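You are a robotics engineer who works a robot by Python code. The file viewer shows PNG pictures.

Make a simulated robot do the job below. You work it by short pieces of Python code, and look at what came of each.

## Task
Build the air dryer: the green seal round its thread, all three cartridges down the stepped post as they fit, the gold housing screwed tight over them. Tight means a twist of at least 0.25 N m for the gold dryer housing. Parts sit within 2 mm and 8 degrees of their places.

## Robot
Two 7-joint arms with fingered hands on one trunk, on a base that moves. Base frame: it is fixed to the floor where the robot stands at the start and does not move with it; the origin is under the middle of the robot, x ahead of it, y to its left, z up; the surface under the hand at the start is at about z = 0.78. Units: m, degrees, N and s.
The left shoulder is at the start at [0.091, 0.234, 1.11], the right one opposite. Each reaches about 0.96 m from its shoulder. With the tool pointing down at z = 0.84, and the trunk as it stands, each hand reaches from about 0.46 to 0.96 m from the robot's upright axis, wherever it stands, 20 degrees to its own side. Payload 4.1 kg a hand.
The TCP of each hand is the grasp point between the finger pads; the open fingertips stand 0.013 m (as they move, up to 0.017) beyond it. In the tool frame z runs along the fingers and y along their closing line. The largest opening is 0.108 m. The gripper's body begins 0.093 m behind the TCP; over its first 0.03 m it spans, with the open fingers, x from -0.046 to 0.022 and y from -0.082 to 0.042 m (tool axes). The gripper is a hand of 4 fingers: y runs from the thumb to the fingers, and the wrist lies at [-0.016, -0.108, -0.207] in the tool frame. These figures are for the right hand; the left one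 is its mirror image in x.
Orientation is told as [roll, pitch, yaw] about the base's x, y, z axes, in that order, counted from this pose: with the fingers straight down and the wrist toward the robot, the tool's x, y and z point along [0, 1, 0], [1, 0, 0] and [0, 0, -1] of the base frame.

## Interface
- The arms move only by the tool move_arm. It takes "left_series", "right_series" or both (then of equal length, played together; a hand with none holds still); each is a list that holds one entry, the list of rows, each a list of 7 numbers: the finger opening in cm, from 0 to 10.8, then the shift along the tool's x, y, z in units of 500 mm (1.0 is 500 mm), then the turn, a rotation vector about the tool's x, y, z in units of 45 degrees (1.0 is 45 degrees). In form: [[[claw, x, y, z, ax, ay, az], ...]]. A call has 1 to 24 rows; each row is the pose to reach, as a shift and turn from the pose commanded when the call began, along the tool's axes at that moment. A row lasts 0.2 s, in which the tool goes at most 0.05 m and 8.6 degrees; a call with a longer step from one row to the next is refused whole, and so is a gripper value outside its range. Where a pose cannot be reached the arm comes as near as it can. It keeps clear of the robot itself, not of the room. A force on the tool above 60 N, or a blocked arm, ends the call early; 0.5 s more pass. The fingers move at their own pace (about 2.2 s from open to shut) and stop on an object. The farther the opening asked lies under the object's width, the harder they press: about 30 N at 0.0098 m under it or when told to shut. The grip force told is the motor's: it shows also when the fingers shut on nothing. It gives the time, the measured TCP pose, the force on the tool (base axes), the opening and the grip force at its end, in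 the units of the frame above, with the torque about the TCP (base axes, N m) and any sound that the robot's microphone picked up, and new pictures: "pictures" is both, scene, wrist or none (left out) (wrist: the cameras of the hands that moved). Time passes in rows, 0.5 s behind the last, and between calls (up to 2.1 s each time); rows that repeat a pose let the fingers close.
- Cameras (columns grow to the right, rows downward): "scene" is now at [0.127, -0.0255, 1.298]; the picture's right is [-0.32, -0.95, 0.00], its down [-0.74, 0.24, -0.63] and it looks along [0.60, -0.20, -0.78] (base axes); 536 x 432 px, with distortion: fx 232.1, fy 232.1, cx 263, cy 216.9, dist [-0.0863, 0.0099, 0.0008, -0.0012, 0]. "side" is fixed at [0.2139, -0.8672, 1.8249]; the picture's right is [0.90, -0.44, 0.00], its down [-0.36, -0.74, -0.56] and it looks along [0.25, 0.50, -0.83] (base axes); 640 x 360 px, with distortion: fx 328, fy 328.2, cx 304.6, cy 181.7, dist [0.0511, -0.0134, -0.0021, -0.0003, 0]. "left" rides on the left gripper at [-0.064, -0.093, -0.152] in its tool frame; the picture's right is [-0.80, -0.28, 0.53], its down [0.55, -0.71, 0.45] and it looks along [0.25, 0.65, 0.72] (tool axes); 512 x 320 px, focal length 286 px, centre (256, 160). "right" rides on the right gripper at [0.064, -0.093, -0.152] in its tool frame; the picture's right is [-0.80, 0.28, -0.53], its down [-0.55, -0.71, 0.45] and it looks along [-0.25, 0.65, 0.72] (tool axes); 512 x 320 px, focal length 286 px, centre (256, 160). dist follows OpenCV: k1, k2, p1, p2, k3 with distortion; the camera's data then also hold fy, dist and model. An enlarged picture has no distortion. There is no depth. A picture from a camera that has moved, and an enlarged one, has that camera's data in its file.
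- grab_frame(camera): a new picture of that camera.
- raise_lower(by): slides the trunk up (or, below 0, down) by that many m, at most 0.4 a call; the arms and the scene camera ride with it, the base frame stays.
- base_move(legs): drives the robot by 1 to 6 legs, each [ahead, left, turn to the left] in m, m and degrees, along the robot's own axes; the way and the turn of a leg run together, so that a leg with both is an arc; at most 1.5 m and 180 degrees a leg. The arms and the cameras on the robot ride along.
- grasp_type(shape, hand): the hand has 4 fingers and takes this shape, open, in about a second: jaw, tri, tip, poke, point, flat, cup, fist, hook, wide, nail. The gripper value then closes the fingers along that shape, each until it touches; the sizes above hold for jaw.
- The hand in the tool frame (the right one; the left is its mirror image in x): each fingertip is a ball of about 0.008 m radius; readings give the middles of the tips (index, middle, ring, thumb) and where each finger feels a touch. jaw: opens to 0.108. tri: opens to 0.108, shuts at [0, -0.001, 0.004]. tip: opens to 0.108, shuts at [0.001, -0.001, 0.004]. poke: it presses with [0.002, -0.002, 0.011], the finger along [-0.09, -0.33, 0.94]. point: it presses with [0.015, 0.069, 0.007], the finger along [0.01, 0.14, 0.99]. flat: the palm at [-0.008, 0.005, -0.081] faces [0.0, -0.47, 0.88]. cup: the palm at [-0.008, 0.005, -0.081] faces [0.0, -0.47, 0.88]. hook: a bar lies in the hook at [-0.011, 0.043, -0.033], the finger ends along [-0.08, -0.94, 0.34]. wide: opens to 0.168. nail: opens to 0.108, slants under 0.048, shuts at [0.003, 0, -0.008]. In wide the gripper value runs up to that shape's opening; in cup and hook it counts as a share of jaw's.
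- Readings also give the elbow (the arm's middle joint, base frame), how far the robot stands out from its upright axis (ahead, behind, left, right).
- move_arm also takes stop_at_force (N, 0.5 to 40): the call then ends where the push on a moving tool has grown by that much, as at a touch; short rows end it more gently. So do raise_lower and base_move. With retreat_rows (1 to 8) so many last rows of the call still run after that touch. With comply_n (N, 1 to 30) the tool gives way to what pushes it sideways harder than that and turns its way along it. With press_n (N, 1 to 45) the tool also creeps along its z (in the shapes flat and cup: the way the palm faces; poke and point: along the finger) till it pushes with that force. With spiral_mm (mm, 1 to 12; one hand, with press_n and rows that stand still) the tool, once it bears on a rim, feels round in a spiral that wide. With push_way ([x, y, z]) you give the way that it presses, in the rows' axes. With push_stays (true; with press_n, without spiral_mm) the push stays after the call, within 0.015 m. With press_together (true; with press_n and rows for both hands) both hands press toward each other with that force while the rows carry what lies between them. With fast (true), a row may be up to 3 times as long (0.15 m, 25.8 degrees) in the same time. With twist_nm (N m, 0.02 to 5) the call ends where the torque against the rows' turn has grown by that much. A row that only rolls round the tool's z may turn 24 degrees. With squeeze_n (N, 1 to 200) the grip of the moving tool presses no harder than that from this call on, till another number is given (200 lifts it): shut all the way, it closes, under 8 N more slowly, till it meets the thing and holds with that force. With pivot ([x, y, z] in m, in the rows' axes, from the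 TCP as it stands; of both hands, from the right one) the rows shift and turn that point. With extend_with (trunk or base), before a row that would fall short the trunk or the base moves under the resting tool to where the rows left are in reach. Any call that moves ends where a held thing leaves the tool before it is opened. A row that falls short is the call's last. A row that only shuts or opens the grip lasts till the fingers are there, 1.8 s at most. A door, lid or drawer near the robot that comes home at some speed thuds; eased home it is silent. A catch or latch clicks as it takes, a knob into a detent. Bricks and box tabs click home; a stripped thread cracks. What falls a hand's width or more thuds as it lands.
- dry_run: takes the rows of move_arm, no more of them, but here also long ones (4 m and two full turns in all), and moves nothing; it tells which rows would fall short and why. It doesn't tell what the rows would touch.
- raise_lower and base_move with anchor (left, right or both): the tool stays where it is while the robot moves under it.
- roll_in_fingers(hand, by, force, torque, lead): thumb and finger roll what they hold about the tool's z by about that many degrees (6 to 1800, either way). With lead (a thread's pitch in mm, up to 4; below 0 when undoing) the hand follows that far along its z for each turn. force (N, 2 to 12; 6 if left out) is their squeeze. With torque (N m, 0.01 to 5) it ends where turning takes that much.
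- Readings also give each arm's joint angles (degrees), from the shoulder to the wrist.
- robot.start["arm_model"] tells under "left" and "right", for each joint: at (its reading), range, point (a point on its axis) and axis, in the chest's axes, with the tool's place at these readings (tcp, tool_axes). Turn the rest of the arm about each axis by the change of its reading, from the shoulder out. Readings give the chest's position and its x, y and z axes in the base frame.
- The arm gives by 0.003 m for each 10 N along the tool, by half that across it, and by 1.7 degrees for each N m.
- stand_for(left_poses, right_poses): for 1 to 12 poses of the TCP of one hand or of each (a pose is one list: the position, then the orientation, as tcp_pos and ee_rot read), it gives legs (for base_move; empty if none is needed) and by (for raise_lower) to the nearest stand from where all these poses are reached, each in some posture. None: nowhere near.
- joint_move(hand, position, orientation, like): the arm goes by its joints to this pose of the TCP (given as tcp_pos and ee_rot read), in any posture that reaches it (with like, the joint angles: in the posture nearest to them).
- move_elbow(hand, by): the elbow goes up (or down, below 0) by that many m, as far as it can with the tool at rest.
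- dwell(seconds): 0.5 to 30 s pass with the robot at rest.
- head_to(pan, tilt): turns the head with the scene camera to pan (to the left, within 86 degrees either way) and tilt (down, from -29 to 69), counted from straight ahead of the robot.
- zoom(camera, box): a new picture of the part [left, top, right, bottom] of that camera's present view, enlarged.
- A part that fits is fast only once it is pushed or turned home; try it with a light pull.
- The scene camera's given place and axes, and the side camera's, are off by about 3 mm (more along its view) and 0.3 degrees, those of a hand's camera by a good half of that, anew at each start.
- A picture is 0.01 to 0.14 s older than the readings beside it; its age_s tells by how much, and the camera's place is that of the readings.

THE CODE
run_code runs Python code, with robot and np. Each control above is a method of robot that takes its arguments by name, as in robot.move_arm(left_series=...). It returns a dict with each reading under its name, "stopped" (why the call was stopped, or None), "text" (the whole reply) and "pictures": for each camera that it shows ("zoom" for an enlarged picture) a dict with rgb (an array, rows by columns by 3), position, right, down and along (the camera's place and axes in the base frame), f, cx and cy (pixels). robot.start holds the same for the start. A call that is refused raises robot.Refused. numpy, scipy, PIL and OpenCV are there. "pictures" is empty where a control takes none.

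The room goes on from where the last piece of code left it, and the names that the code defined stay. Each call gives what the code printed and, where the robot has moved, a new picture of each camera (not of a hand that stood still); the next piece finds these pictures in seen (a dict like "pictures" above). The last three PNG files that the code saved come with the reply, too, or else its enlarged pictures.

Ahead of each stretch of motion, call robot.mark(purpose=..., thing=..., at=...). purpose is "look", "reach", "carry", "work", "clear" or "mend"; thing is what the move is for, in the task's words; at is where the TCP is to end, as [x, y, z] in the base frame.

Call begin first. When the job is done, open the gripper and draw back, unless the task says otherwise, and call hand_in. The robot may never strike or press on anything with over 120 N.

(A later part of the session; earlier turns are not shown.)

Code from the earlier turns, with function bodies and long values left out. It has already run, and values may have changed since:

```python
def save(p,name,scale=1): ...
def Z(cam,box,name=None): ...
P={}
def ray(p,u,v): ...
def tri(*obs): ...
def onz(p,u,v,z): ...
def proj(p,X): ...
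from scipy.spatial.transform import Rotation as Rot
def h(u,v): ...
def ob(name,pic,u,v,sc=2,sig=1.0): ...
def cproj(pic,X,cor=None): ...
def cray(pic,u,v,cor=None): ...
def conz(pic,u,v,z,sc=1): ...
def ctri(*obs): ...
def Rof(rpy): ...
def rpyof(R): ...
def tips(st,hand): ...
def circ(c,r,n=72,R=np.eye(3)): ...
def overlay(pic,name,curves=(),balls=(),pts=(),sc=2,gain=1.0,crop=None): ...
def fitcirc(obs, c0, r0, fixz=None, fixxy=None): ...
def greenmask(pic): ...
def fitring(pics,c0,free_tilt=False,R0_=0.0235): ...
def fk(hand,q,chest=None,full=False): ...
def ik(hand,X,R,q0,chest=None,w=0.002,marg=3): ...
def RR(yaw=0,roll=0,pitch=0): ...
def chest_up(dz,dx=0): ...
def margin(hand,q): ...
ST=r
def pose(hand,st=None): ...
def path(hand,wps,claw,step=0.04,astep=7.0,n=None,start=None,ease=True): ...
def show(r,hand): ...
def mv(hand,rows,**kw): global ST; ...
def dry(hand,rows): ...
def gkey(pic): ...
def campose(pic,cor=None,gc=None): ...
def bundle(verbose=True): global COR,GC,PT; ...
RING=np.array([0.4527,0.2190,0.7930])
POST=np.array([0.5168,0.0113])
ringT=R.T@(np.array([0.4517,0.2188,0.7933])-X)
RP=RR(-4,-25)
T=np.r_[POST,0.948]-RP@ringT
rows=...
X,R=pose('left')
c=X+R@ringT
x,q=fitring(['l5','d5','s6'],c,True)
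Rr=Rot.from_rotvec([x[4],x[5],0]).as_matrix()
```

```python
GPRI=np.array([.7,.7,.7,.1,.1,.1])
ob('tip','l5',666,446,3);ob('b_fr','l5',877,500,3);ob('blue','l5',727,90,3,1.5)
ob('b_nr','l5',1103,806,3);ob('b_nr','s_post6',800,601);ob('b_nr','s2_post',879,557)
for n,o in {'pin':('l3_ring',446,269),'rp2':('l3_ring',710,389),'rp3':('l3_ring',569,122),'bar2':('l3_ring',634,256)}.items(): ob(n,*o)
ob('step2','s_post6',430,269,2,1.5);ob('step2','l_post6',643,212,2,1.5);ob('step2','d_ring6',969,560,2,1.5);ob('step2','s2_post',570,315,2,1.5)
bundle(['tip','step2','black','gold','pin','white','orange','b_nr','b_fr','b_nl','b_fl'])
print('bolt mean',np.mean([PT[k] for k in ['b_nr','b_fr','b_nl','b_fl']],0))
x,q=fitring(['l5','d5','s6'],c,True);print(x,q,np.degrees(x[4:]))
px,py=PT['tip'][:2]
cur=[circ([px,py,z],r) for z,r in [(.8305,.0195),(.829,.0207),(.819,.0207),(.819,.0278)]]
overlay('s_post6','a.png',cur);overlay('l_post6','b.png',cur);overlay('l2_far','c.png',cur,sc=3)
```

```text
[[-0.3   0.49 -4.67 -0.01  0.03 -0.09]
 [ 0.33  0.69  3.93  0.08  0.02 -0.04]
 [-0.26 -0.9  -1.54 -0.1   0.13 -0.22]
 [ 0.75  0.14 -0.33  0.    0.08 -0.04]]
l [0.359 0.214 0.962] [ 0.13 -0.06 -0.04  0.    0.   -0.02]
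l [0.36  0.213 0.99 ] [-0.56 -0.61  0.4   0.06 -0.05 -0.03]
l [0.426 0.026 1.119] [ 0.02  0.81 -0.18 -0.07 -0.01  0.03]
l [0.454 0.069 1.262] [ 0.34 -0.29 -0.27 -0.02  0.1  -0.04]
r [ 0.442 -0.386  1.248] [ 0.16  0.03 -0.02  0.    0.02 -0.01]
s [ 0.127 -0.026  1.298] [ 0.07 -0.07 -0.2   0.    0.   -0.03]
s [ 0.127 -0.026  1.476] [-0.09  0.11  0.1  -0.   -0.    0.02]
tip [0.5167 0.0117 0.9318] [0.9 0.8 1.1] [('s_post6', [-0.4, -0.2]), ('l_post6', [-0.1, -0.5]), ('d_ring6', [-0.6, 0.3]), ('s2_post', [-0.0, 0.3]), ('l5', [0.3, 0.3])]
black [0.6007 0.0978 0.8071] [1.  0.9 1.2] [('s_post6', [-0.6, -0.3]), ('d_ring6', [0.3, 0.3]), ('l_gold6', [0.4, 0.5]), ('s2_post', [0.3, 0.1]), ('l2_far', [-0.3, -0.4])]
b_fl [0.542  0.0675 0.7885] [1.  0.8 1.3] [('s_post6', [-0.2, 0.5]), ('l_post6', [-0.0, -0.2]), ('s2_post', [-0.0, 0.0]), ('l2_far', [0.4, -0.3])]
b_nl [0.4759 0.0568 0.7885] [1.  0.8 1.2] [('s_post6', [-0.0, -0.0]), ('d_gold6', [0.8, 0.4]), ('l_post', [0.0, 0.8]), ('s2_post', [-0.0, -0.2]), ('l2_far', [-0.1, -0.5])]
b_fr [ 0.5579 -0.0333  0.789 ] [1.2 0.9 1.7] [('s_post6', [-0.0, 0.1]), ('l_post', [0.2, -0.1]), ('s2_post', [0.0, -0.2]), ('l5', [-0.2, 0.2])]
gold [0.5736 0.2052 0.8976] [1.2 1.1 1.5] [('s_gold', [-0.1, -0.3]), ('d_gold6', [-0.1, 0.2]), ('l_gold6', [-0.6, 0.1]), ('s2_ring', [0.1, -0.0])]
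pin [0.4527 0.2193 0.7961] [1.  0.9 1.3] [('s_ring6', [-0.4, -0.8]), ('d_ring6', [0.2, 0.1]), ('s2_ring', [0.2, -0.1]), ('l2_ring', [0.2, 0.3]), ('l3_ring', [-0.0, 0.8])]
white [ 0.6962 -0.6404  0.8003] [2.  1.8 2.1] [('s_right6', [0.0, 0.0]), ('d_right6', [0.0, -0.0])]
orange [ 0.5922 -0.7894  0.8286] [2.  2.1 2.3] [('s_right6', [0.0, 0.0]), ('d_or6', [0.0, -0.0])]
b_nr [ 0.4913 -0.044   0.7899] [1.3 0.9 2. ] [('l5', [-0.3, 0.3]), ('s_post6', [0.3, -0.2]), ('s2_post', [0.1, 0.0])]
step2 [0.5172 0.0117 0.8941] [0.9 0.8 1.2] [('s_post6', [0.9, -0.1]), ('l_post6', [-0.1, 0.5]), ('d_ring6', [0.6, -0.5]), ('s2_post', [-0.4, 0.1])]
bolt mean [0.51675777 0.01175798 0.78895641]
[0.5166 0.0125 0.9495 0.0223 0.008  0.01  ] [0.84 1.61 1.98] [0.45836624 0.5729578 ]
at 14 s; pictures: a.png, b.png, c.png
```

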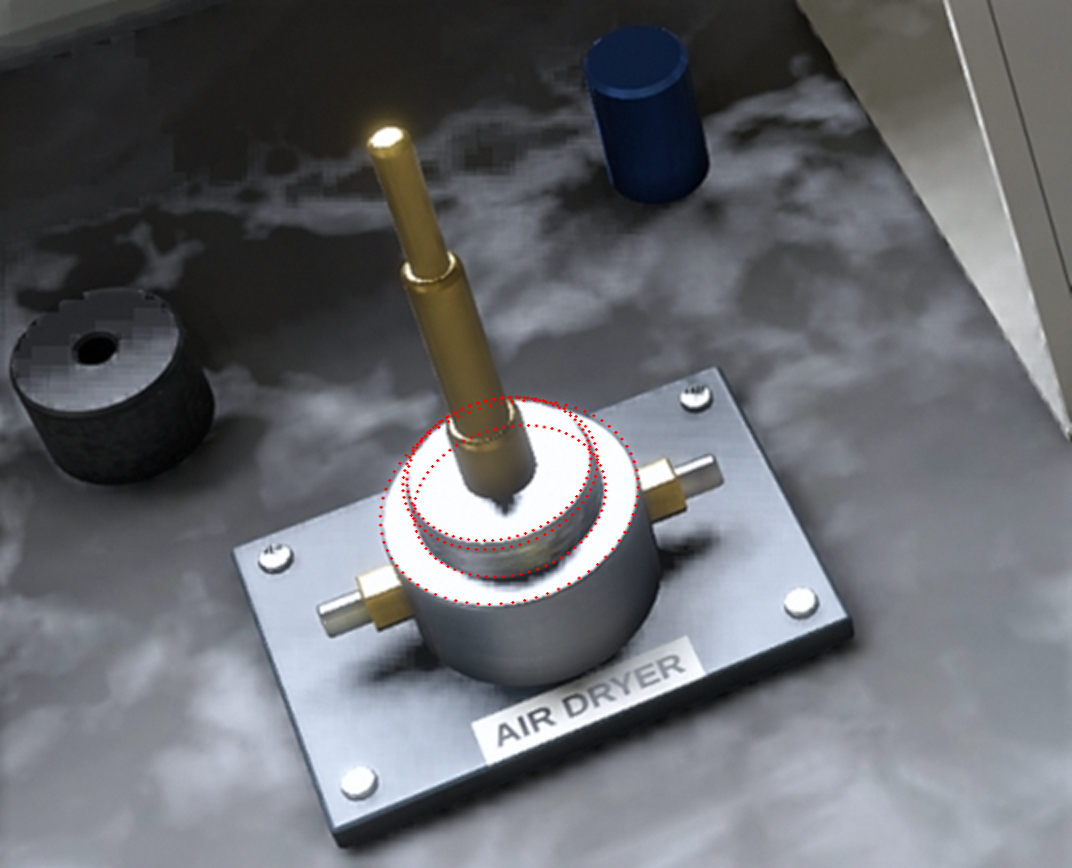

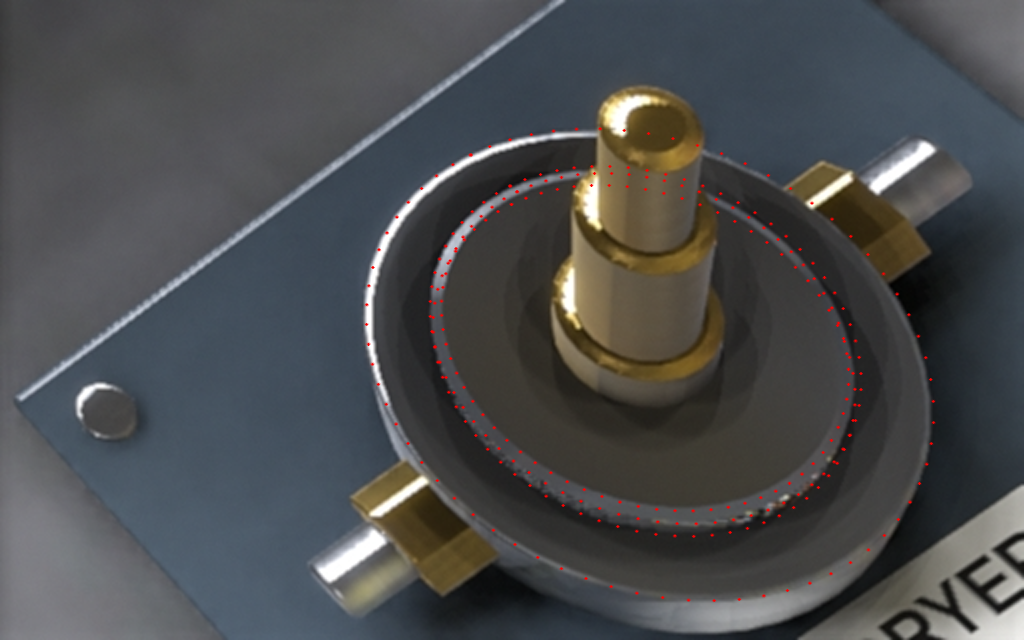

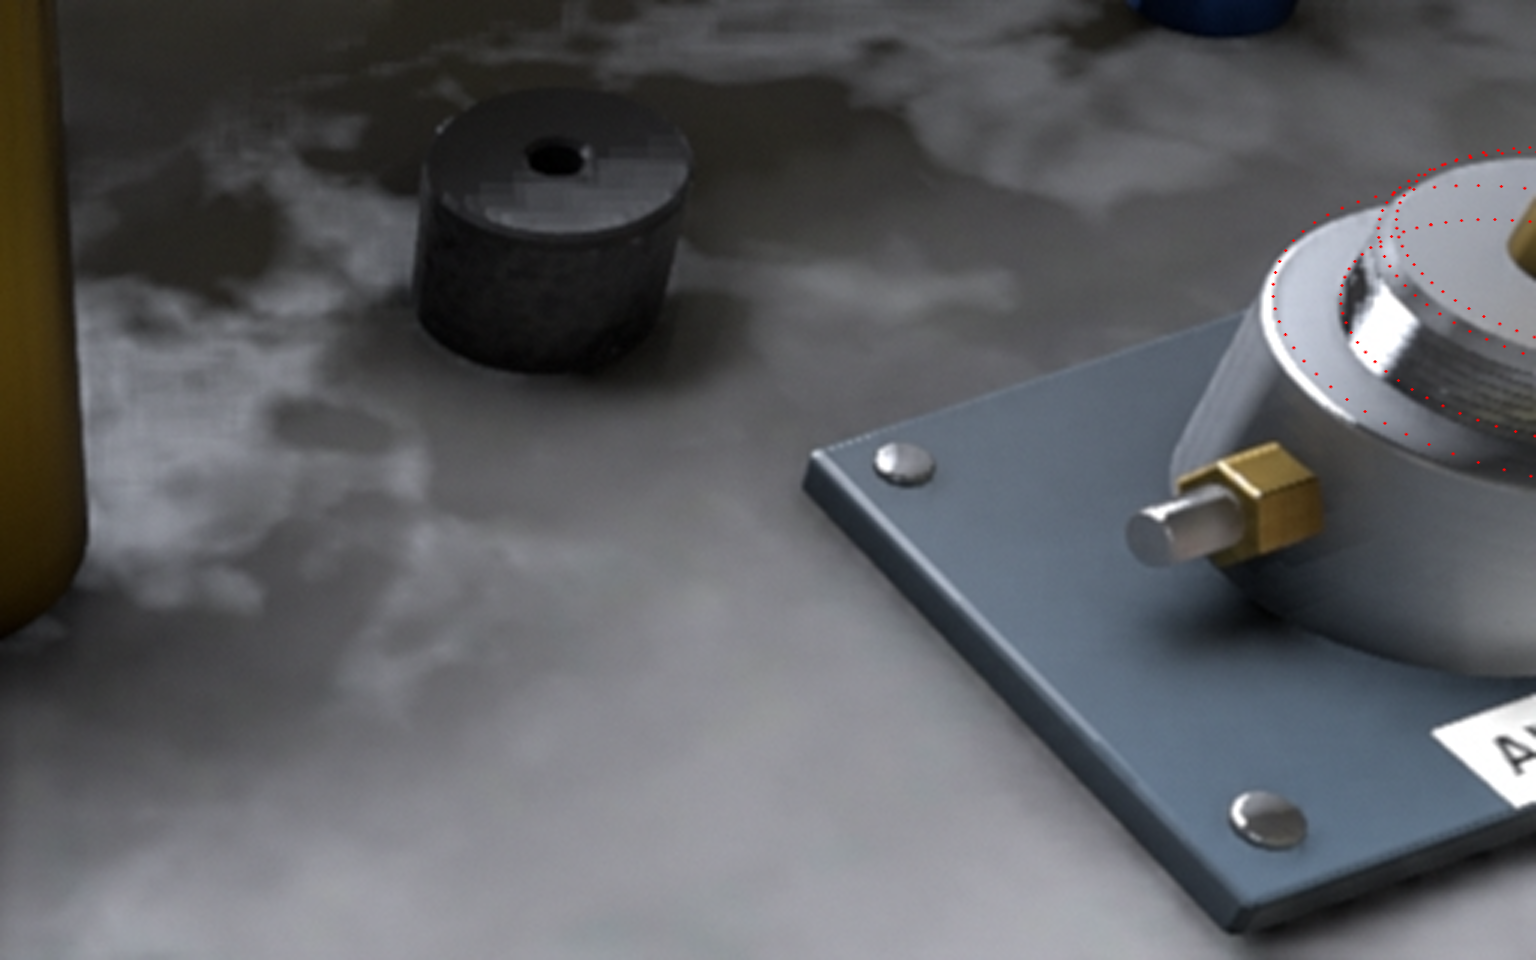

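```python
POST=np.array([0.5168,0.0117])
X,R=pose('left')
T=X+np.r_[POST,0.836]-x[:3]
rows=path('left',[(T,R)],3.6,step=0.025)
r=mv('left',rows,pictures='none')
P['l6']=Z('left',[205,160,345,290]);P['s7']=Z('scene',[185,235,245,285])
X,R=pose('left');c=X+R@ringT;print(c)
x,q=fitring(['l6','s7'],c,True);print(x,q,np.degrees(x[4:]))
Rr=Rot.from_rotvec([x[4],x[5],0]).as_matrix()
cur=[circ([*POST,z],r) for z,r in [(.8297,.0193),(.818,.0278)]]
for k,n in [('l6','a.png'),('s7','b.png')]: overlay(k,n,cur+[circ(x[:3],x[3],R=Rr)],pts=[PT[k] for k in ['tip','b_fr','b_nr']],sc=3 if k[0]=='l' else 2)
```

```text
t 16.3 stopped None
  left tcp_pos [0.519, 0.0121, 0.8383]
  left ee_rot [-25.1, 0.0, -3.8]
  left force [-0.2, -0.2, 0.6]
  left moment [-0.01, 0.0, 0.01]
  left width 0.0422
  left finger_force 4.6
  left fingertips [[-0.0012, 0.0271, 0.0046], [0.0094, -0.0025, -0.061], [0.0265, -0.0061, -0.0687], [0.0023, -0.0322, 0.0027]]
  left joint angles [27.5, 35.8, -65.6, 117.7, 6.5, -61.8, 88.5]
  * left_touch: [[-0.0001, 0.0213, 0.004], -, -, [0.002, -0.0259, 0.0035]]
  * left joints allow a turn about the tool's z of: [350.0, -70.0]
[0.51687766 0.01181794 0.83401093]
[ 0.5148  0.012   0.8376  0.0225 -0.0009  0.0063] [0.64 1.31 1.65] [-0.0515662   0.36096341]
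at 16 s; pictures: scene, left, side, a.png, b.png
```

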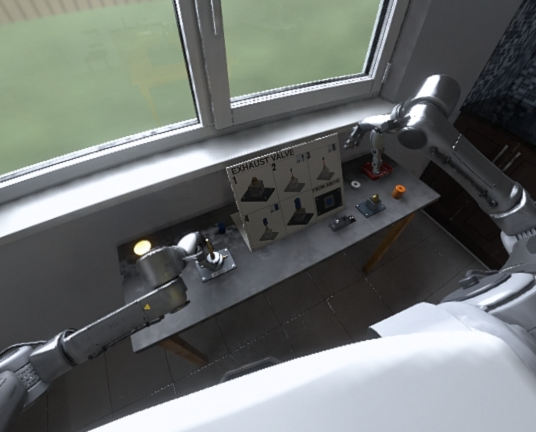

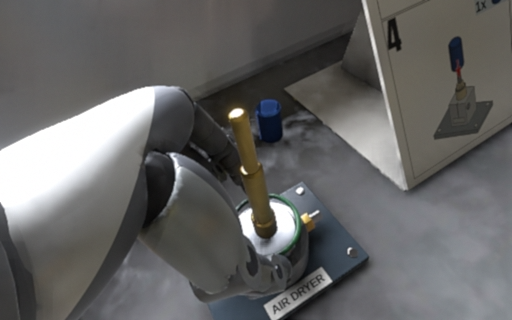

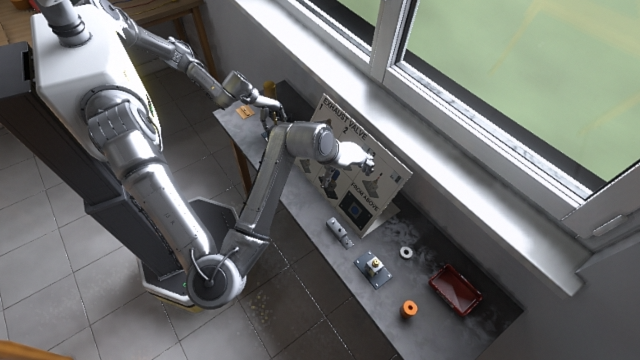

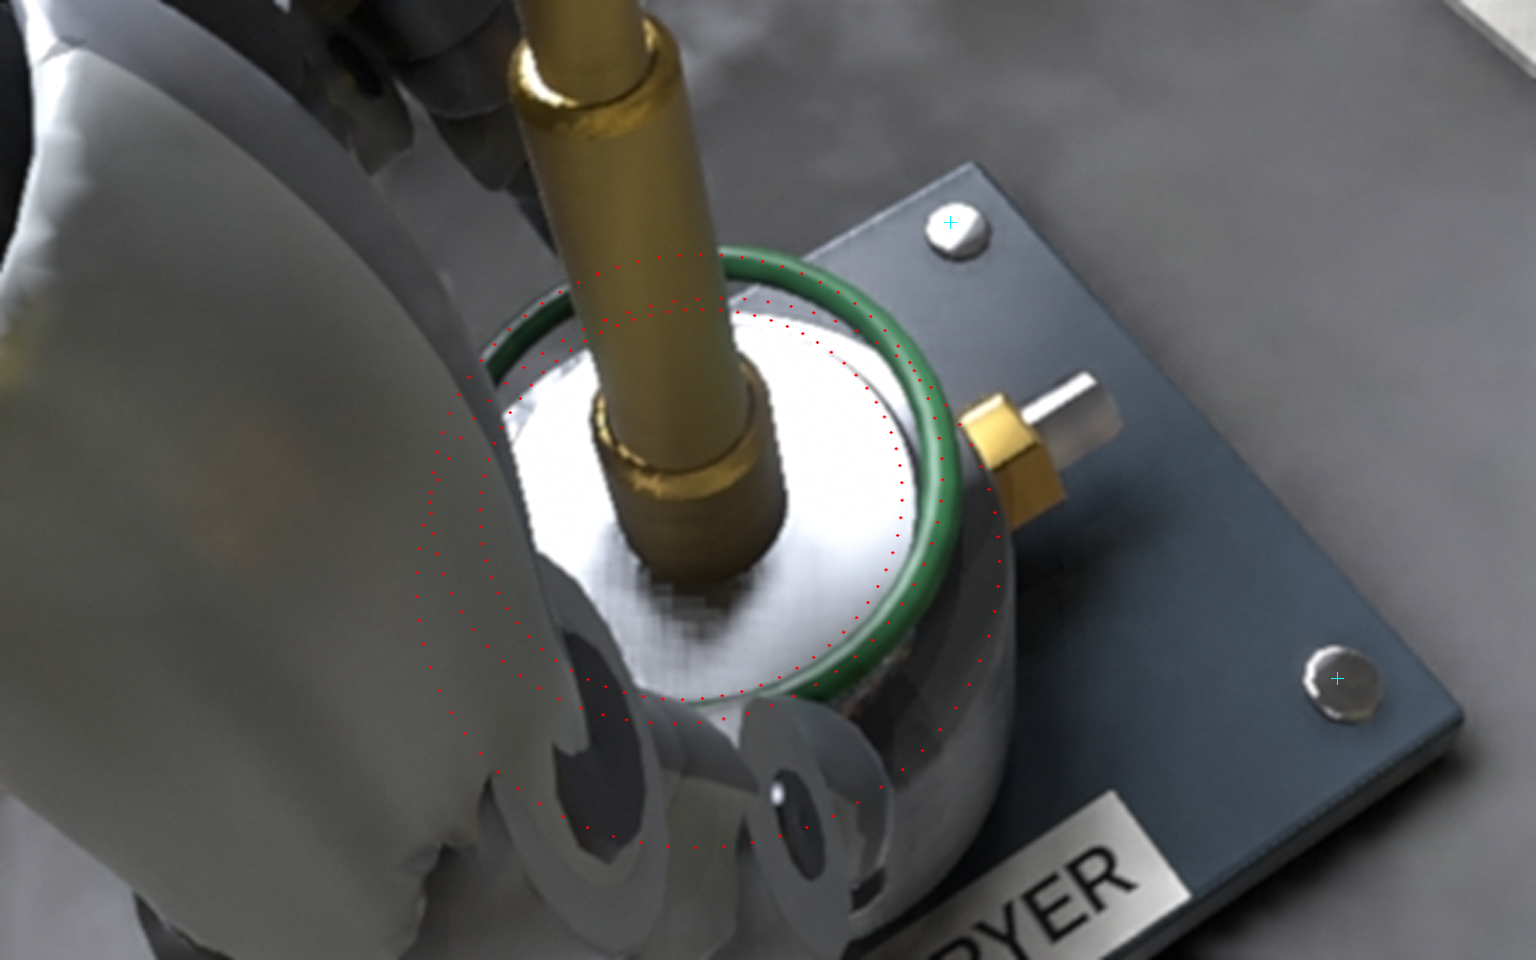

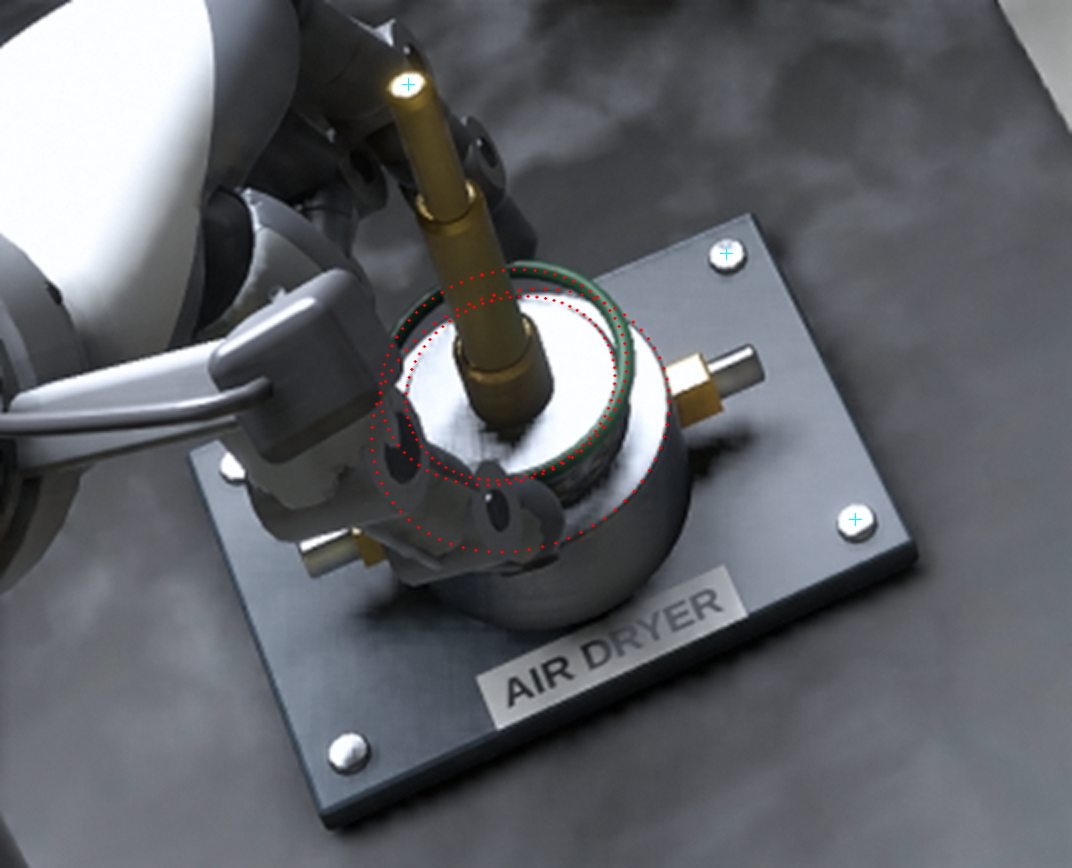

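```python
X,R=pose('left')
rows=path('left',[(X+[0,-0.0005,-0.0135],R)],3.6,step=0.003,ease=False)
r=mv('left',rows,pictures='none',stop_at_force=3)
P['l7']=Z('left',[205,160,345,290]);P['s8']=Z('scene',[185,235,245,285])
X,R=pose('left');c=X+R@ringT;print(c)
x,q=fitring(['l7','s8'],c,True);print(x,q,np.degrees(x[4:]))
cur=[circ([*POST,.8197],.0225)]
for k,n in [('l7','a.png'),('s8','b.png')]: overlay(k,n,cur,pts=[PT[k] for k in ['tip','b_fr','b_nr']],sc=3 if k[0]=='l' else 2)
```

```text
t 18.1 stopped stopped in row 5 (left hand): the force on the tool changed by as much as was asked; the commanded pose now lies on the row's line, as far along as the tool got
  left tcp_pos [0.52, 0.0127, 0.8283]
  left ee_rot [-25.1, 0.1, -3.7]
  left force [-0.2, 0.3, 0.1]
  left moment [-0.02, 0.03, 0.02]
  left width 0.0423
  left finger_force 5.2
  left fingertips [[-0.0012, 0.0271, 0.0046], [0.0094, -0.0025, -0.061], [0.0265, -0.0061, -0.0687], [0.0023, -0.0322, 0.0027]]
  left joint angles [26.7, 35.2, -65.7, 116.1, 5.7, -60.4, 88.2]
  * left_touch: [[0.0003, 0.0211, 0.0052], -, -, [0.0027, -0.0266, 0.0036]]
  * left joints allow a turn about the tool's z of: [340.0, -70.0]
  * stopped in row 5 (left hand): the force on the tool changed by as much as was asked; the commanded pose now lies on the row's line, as far along as the tool got
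[0.51787069 0.01241472 0.8240146 ]
[ 0.5157  0.0091  0.8263  0.0199 -0.0129 -0.2581] [0.57 1.15 1.73] [ -0.73911556 -14.78804069]
at 18 s; pictures: scene, left, side, a.png, b.png
```

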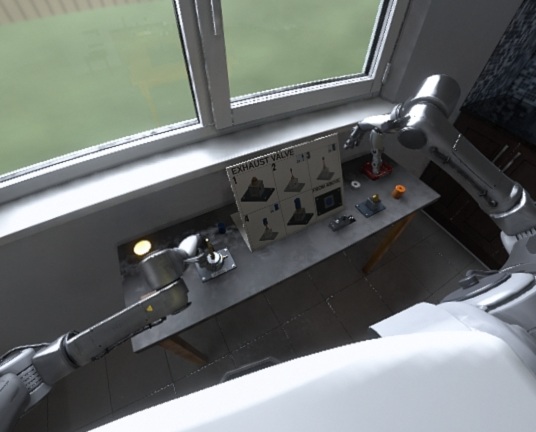

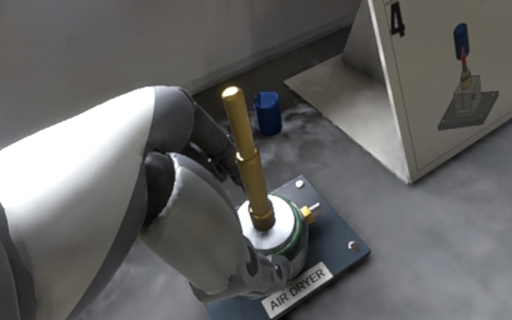

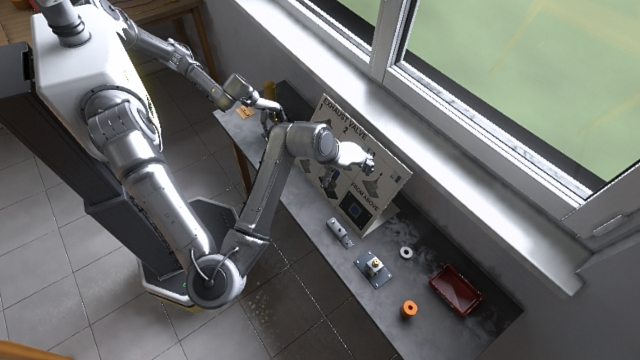

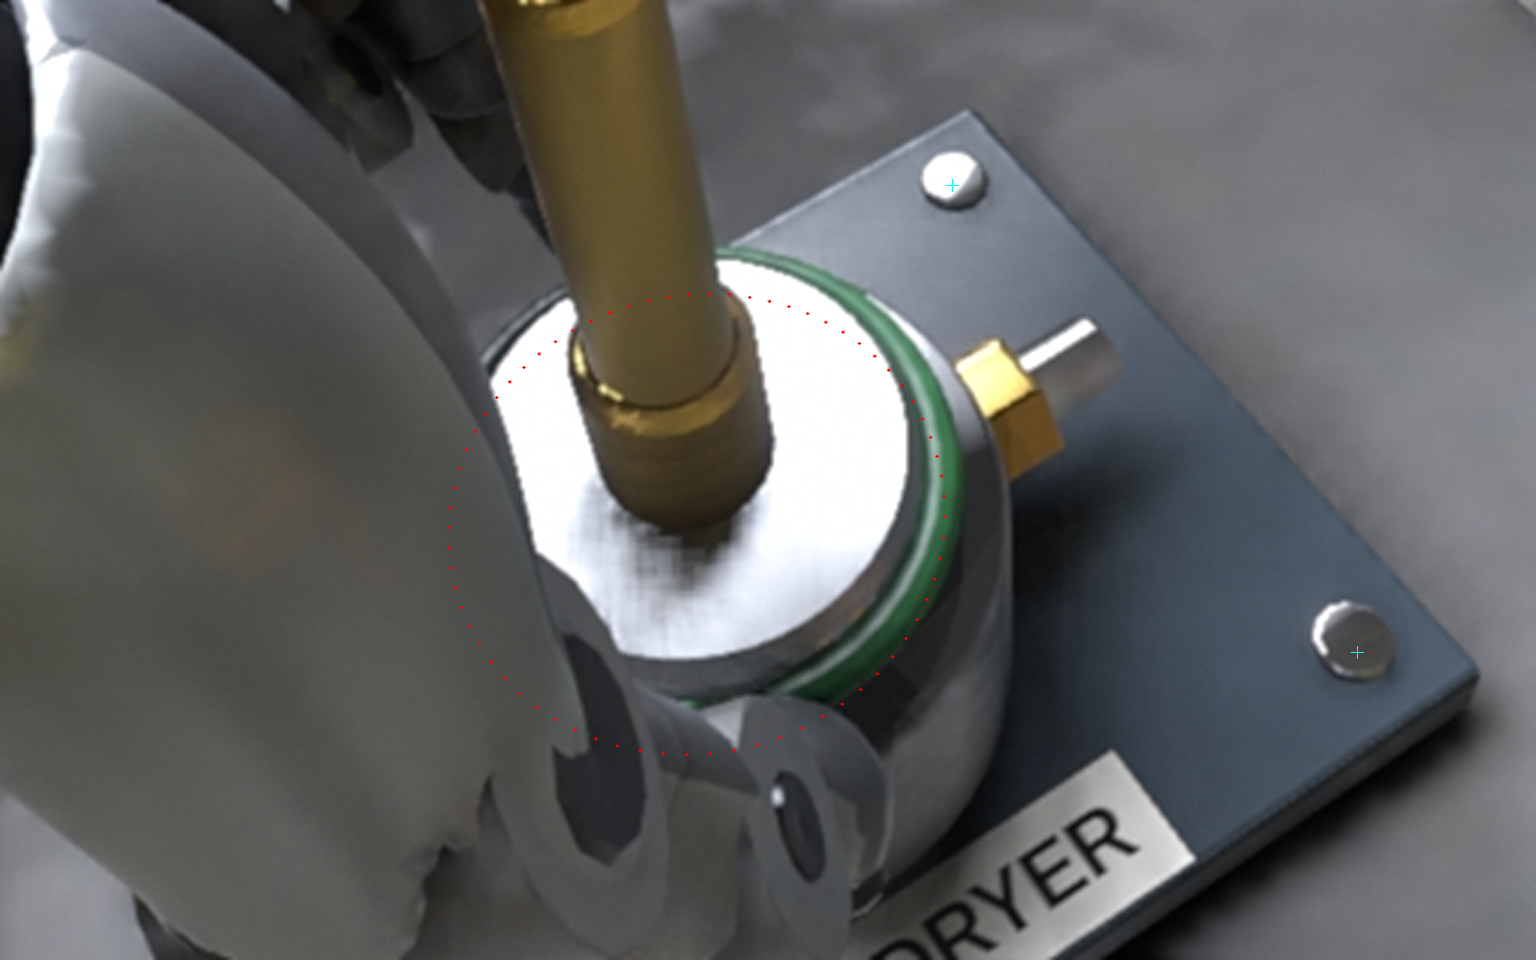

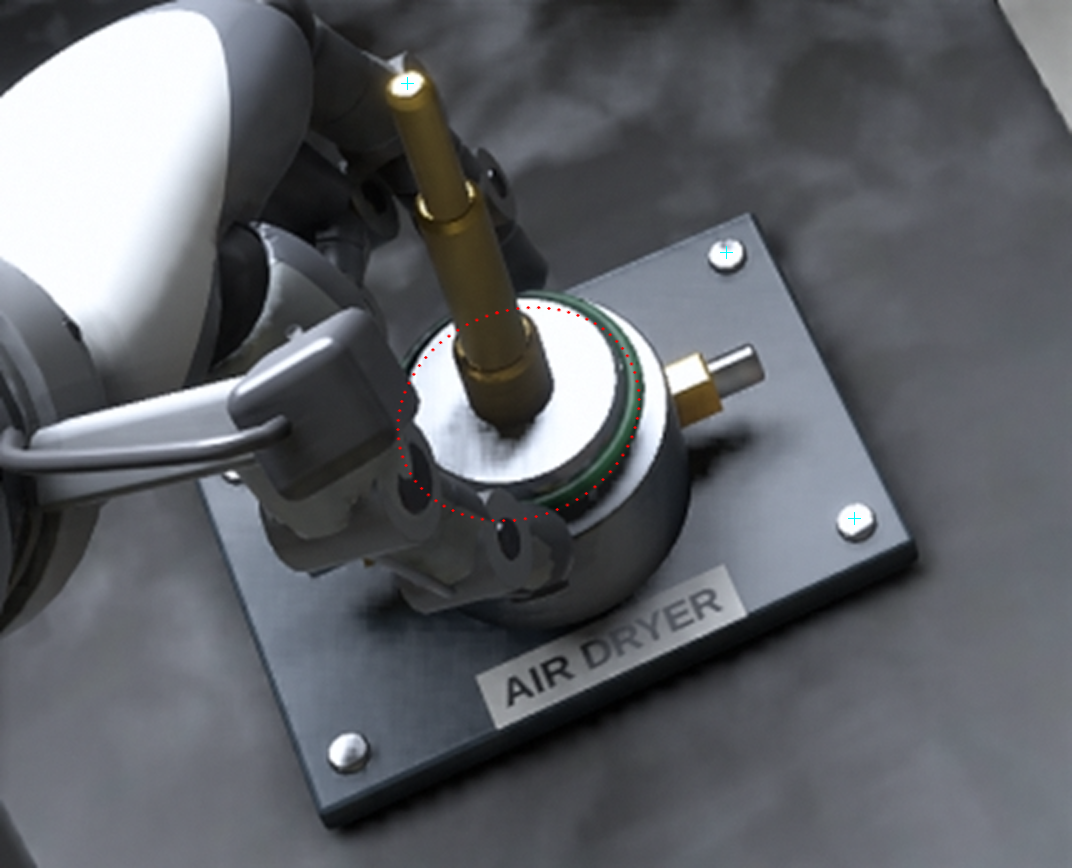

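```python
robot.mark(purpose='clear',thing='green seal',at=[0.519,0.013,0.835])
X,R=pose('left')
up=list(R.T@np.array([0,0,0.006])/0.5)
r=mv('left',[[6.4,0,0,0,0,0,0],[6.4,*[u/2 for u in up],0,0,0],[6.4,*up,0,0,0]],pictures='none')
P['l8']=Z('left',[205,160,345,290]);P['s9']=Z('scene',[185,235,245,285])
for k,n in [('l8','a.png'),('s9','b.png')]: overlay(k,n,cur,pts=[PT[k] for k in ['tip','b_fr','b_nr']],sc=3 if k[0]=='l' else 2)
```

```text
t 20.2 stopped None
  left tcp_pos [0.5207, 0.012, 0.8339]
  left ee_rot [-25.1, 0.0, -3.7]
  left force [0.3, -0.3, -0.1]
  left moment [-0.04, -0.03, 0.01]
  left width 0.0677
  left finger_force 0.2
  left fingertips [[-0.0002, 0.0402, 0.0056], [0.0095, -0.0043, -0.051], [0.0264, -0.0075, -0.0605], [0.0048, -0.04, 0.0024]]
  left joint angles [27.0, 35.3, -65.5, 116.9, 6.1, -61.2, 88.2]
  * left joints allow a turn about the tool's z of: [350.0, -70.0]
at 20 s; pictures: scene, left, side, a.png, b.png
```

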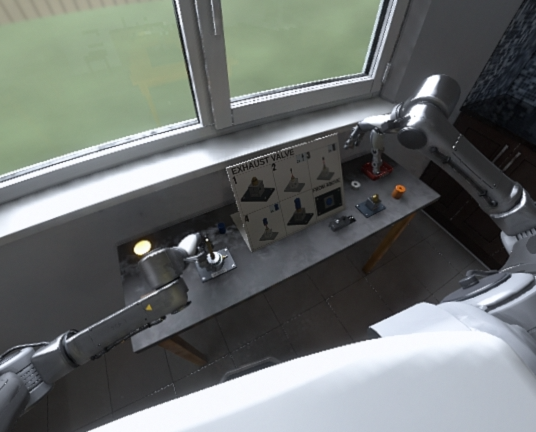

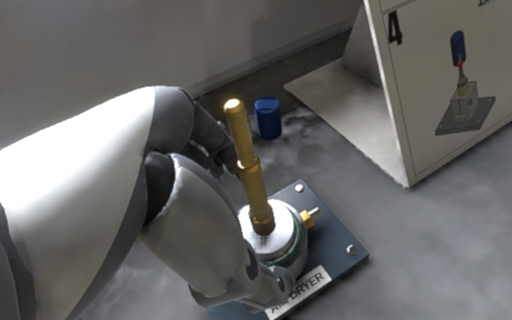

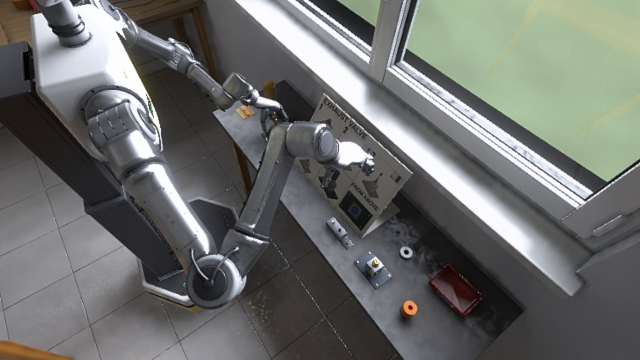

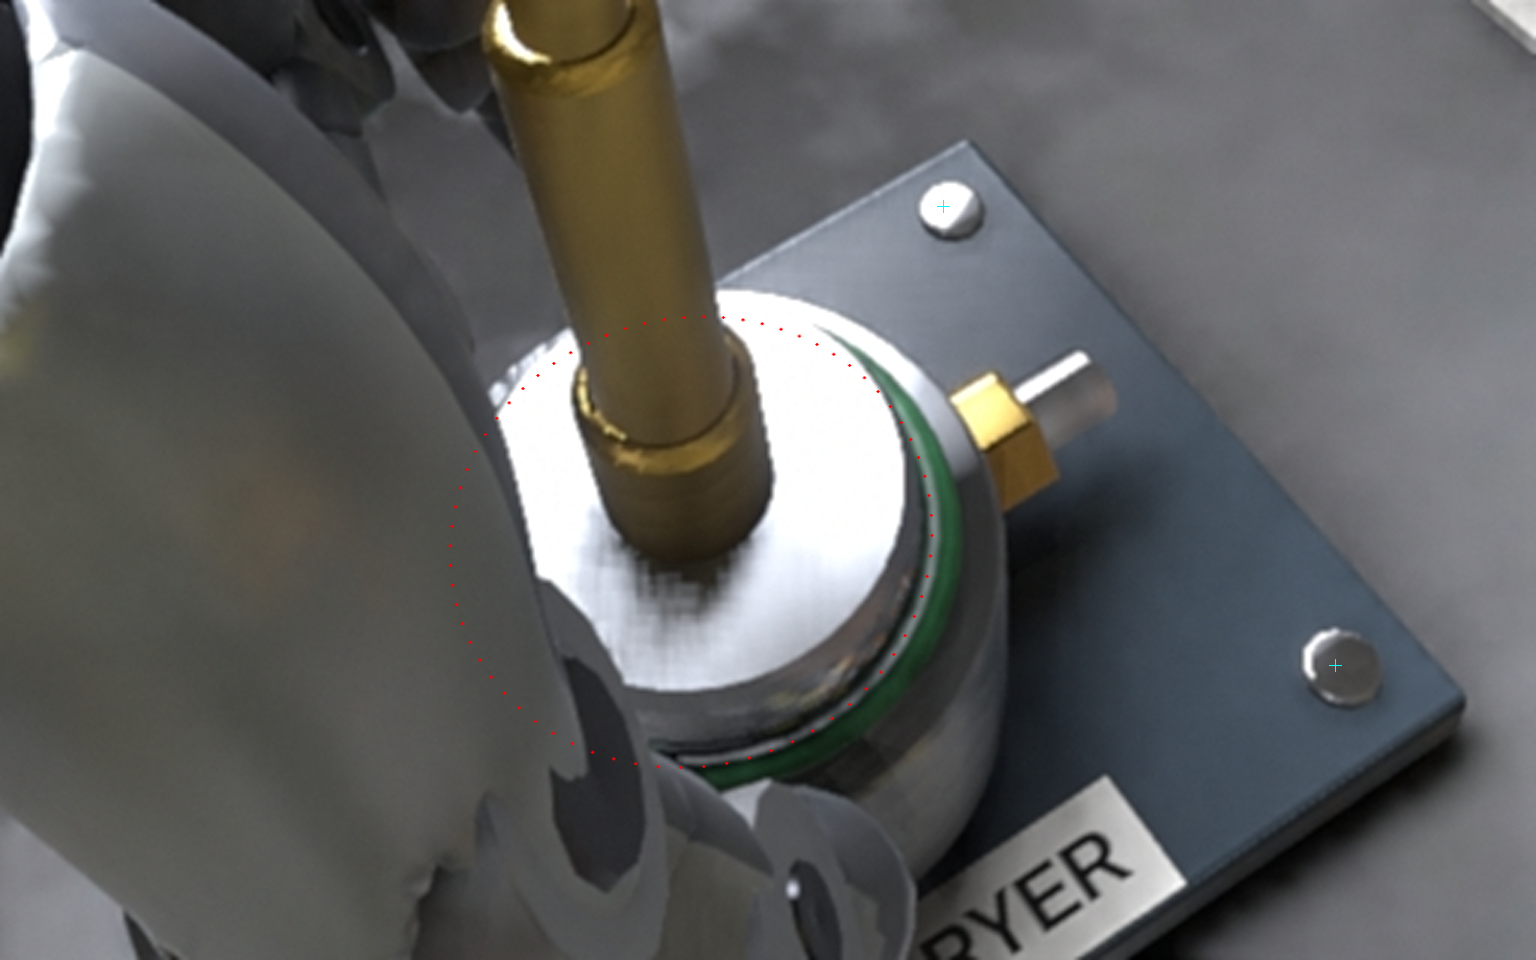

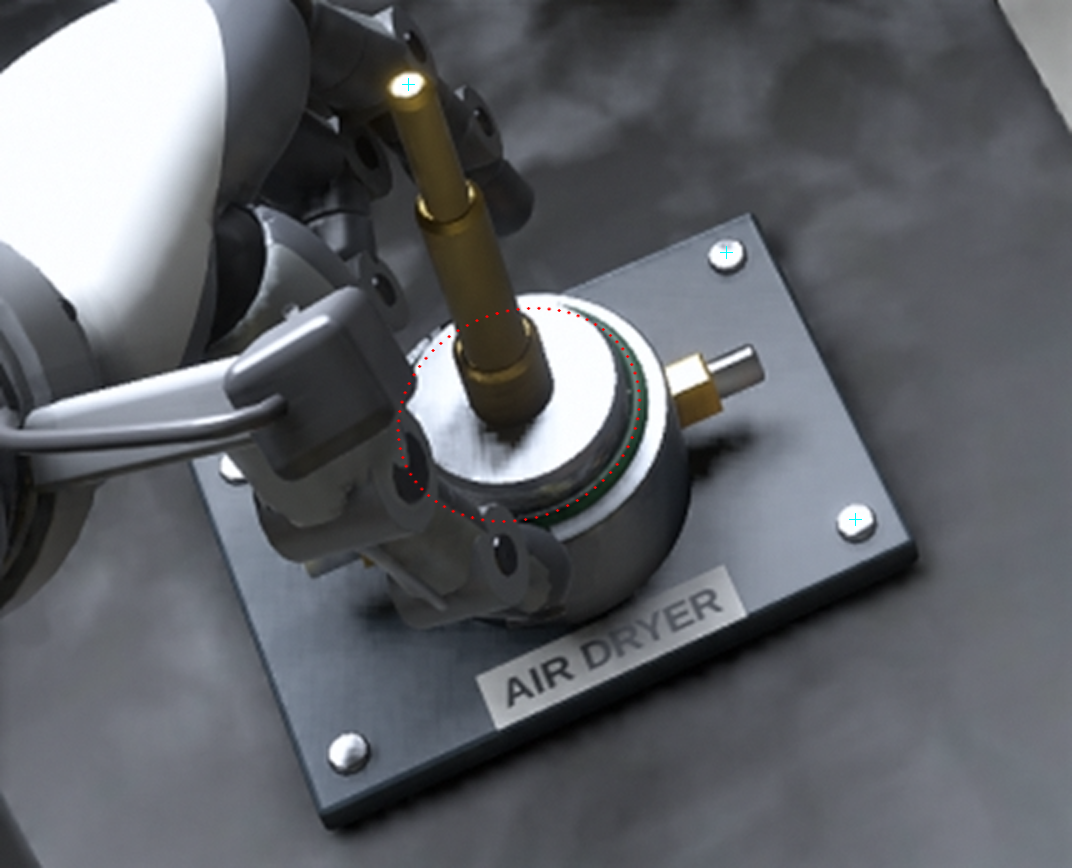

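```python
def handcam(hand,X,R):
    s=-1 if hand=='left' else 1
    o=np.array([0.064*s,-0.093,-0.152]);
    rt=np.array([-0.80,0.28*s,-0.53*s]);dn=np.array([-0.55*s,-0.71,0.45]);al=np.array([-0.25*s,0.65,0.72])
    return dict(position=X+R@o,right=R@rt,down=R@dn,along=R@al,f=286,cx=256,cy=160)
for X_,R_ in [([0.51,0.21,0.95],RR(-25,-20)),([0.52,0.20,0.94],RR(-35,-15)),([0.52,0.21,0.94],RR(-30,-10))]:
    c=handcam('left',np.array(X_),R_);print(c['position'].round(3),proj(c,[[*POST,.93],[*POST,.83],[*POST,.98]]).round(),ik('left',np.array(X_),R_,ST['left_joint angles'],chest_up(.175)))
pl=[]
for pic,a,b in [('s_sign',(0,272),(1072,28)),('d_sign',(485,0),(1245,716)),('l_full',(830,0),(515,292))]:
    o,d=cray(pic,*h(*a));_,e=cray(pic,*h(*b));n=np.cross(d,e);pl.append((n/np.linalg.norm(n),o))
for y in [0.2,0.1,0,-0.64]:
    A=np.array([[n[0],n[2]] for n,o in pl]);b=np.array([n@o-n[1]*y for n,o in pl]);s=np.linalg.lstsq(A,b,rcond=None)[0];print(y,s.round(3),(A@s-b).round(4))
print({k:PT[k].round(3) for k in ['sTL','sTR','sBR','noz','bpin']})
```

```text
[0.422 0.242 1.115] [[417.  74.]
 [400. 145.]
 [431.  21.]] (array([ 34.5,  63.8, -81. , 109.3,  22. , -19.4,  69.3]), 0.0, 0.0)
[0.431 0.235 1.103] [[390.  51.]
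 [386. 127.]
 [394.  -6.]] (array([ 44.2,  61.8, -91.9, 105.9,  22.9, -15.8,  64.3]), 0.0, 0.0)
[0.421 0.225 1.101] [[417.  31.]
 [414. 112.]
 [420. -32.]] (array([ 35.5,  61.2, -81.2, 109.3,  19. , -27.2,  62.9]), 0.0, 0.0)
0.2 [0.657 1.037] [-0.0009 -0.0018 -0.0027]
0.1 [0.672 1.039] [-0.0015 -0.0033 -0.0047]
0 [0.686 1.041] [-0.0022 -0.0047 -0.0068]
-0.64 [0.779 1.051] [-0.0065 -0.014  -0.0201]
{'sTL': array([ 0.67 , -0.091,  1.044]), 'sTR': array([ 0.74 , -0.506,  1.045]), 'sBR': array([ 0.592, -0.53 ,  0.788]), 'noz': array([ 0.571, -0.638,  0.855]), 'bpin': array([ 0.535, -0.481,  0.824])}
at 20 s; pictures: none, as the robot has not moved
```

```python
X,R=pose('left')
PARK=np.array([0.51,0.21,0.955])
rows=path('left',[(X+[0,0.008,0.035],R),([0.515,0.09,0.93],RR(-12,-24)),(PARK,RR(-25,-20))],6.4,step=0.04)
dry('left',rows)
robot.mark(purpose='clear',thing='green seal',at=list(PARK))
r=mv('left',rows,pictures='none')
P['l9']=Z('left',[340,50,480,190]);P['s10']=Z('scene',[185,235,245,285])
for k,n in [('l9','a.png'),('s10','b.png')]: overlay(k,n,cur,pts=[PT[k] for k in ['tip','b_fr','b_nr','b_nl','b_fl','step2']],sc=3 if k[0]=='l' else 2)
```

```text
9 rows: every row is in reach
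left fingertips at the last pose, as now bent (base frame): [[0.544, 0.191, 0.949], [0.516, 0.235, 0.999], [0.521, 0.255, 1.001], [0.474, 0.229, 0.95]]
t 23.1 stopped None
  left tcp_pos [0.5091, 0.209, 0.9531]
  left ee_rot [-20.2, -0.2, -25.0]
  left force [-0.4, -0.5, 0.0]
  left moment [0.02, 0.0, 0.01]
  left width 0.0677
  left finger_force 0.0
  left fingertips [[-0.0002, 0.0402, 0.0056], [0.0095, -0.0043, -0.051], [0.0264, -0.0075, -0.0605], [0.0048, -0.04, 0.0024]]
  left joint angles [35.8, 76.2, -60.1, 132.5, 49.5, -37.8, 56.1]
  * left joints allow a turn about the tool's z of: [20.0, -120.0]
at 23 s; pictures: scene, left, side, a.png, b.png
```

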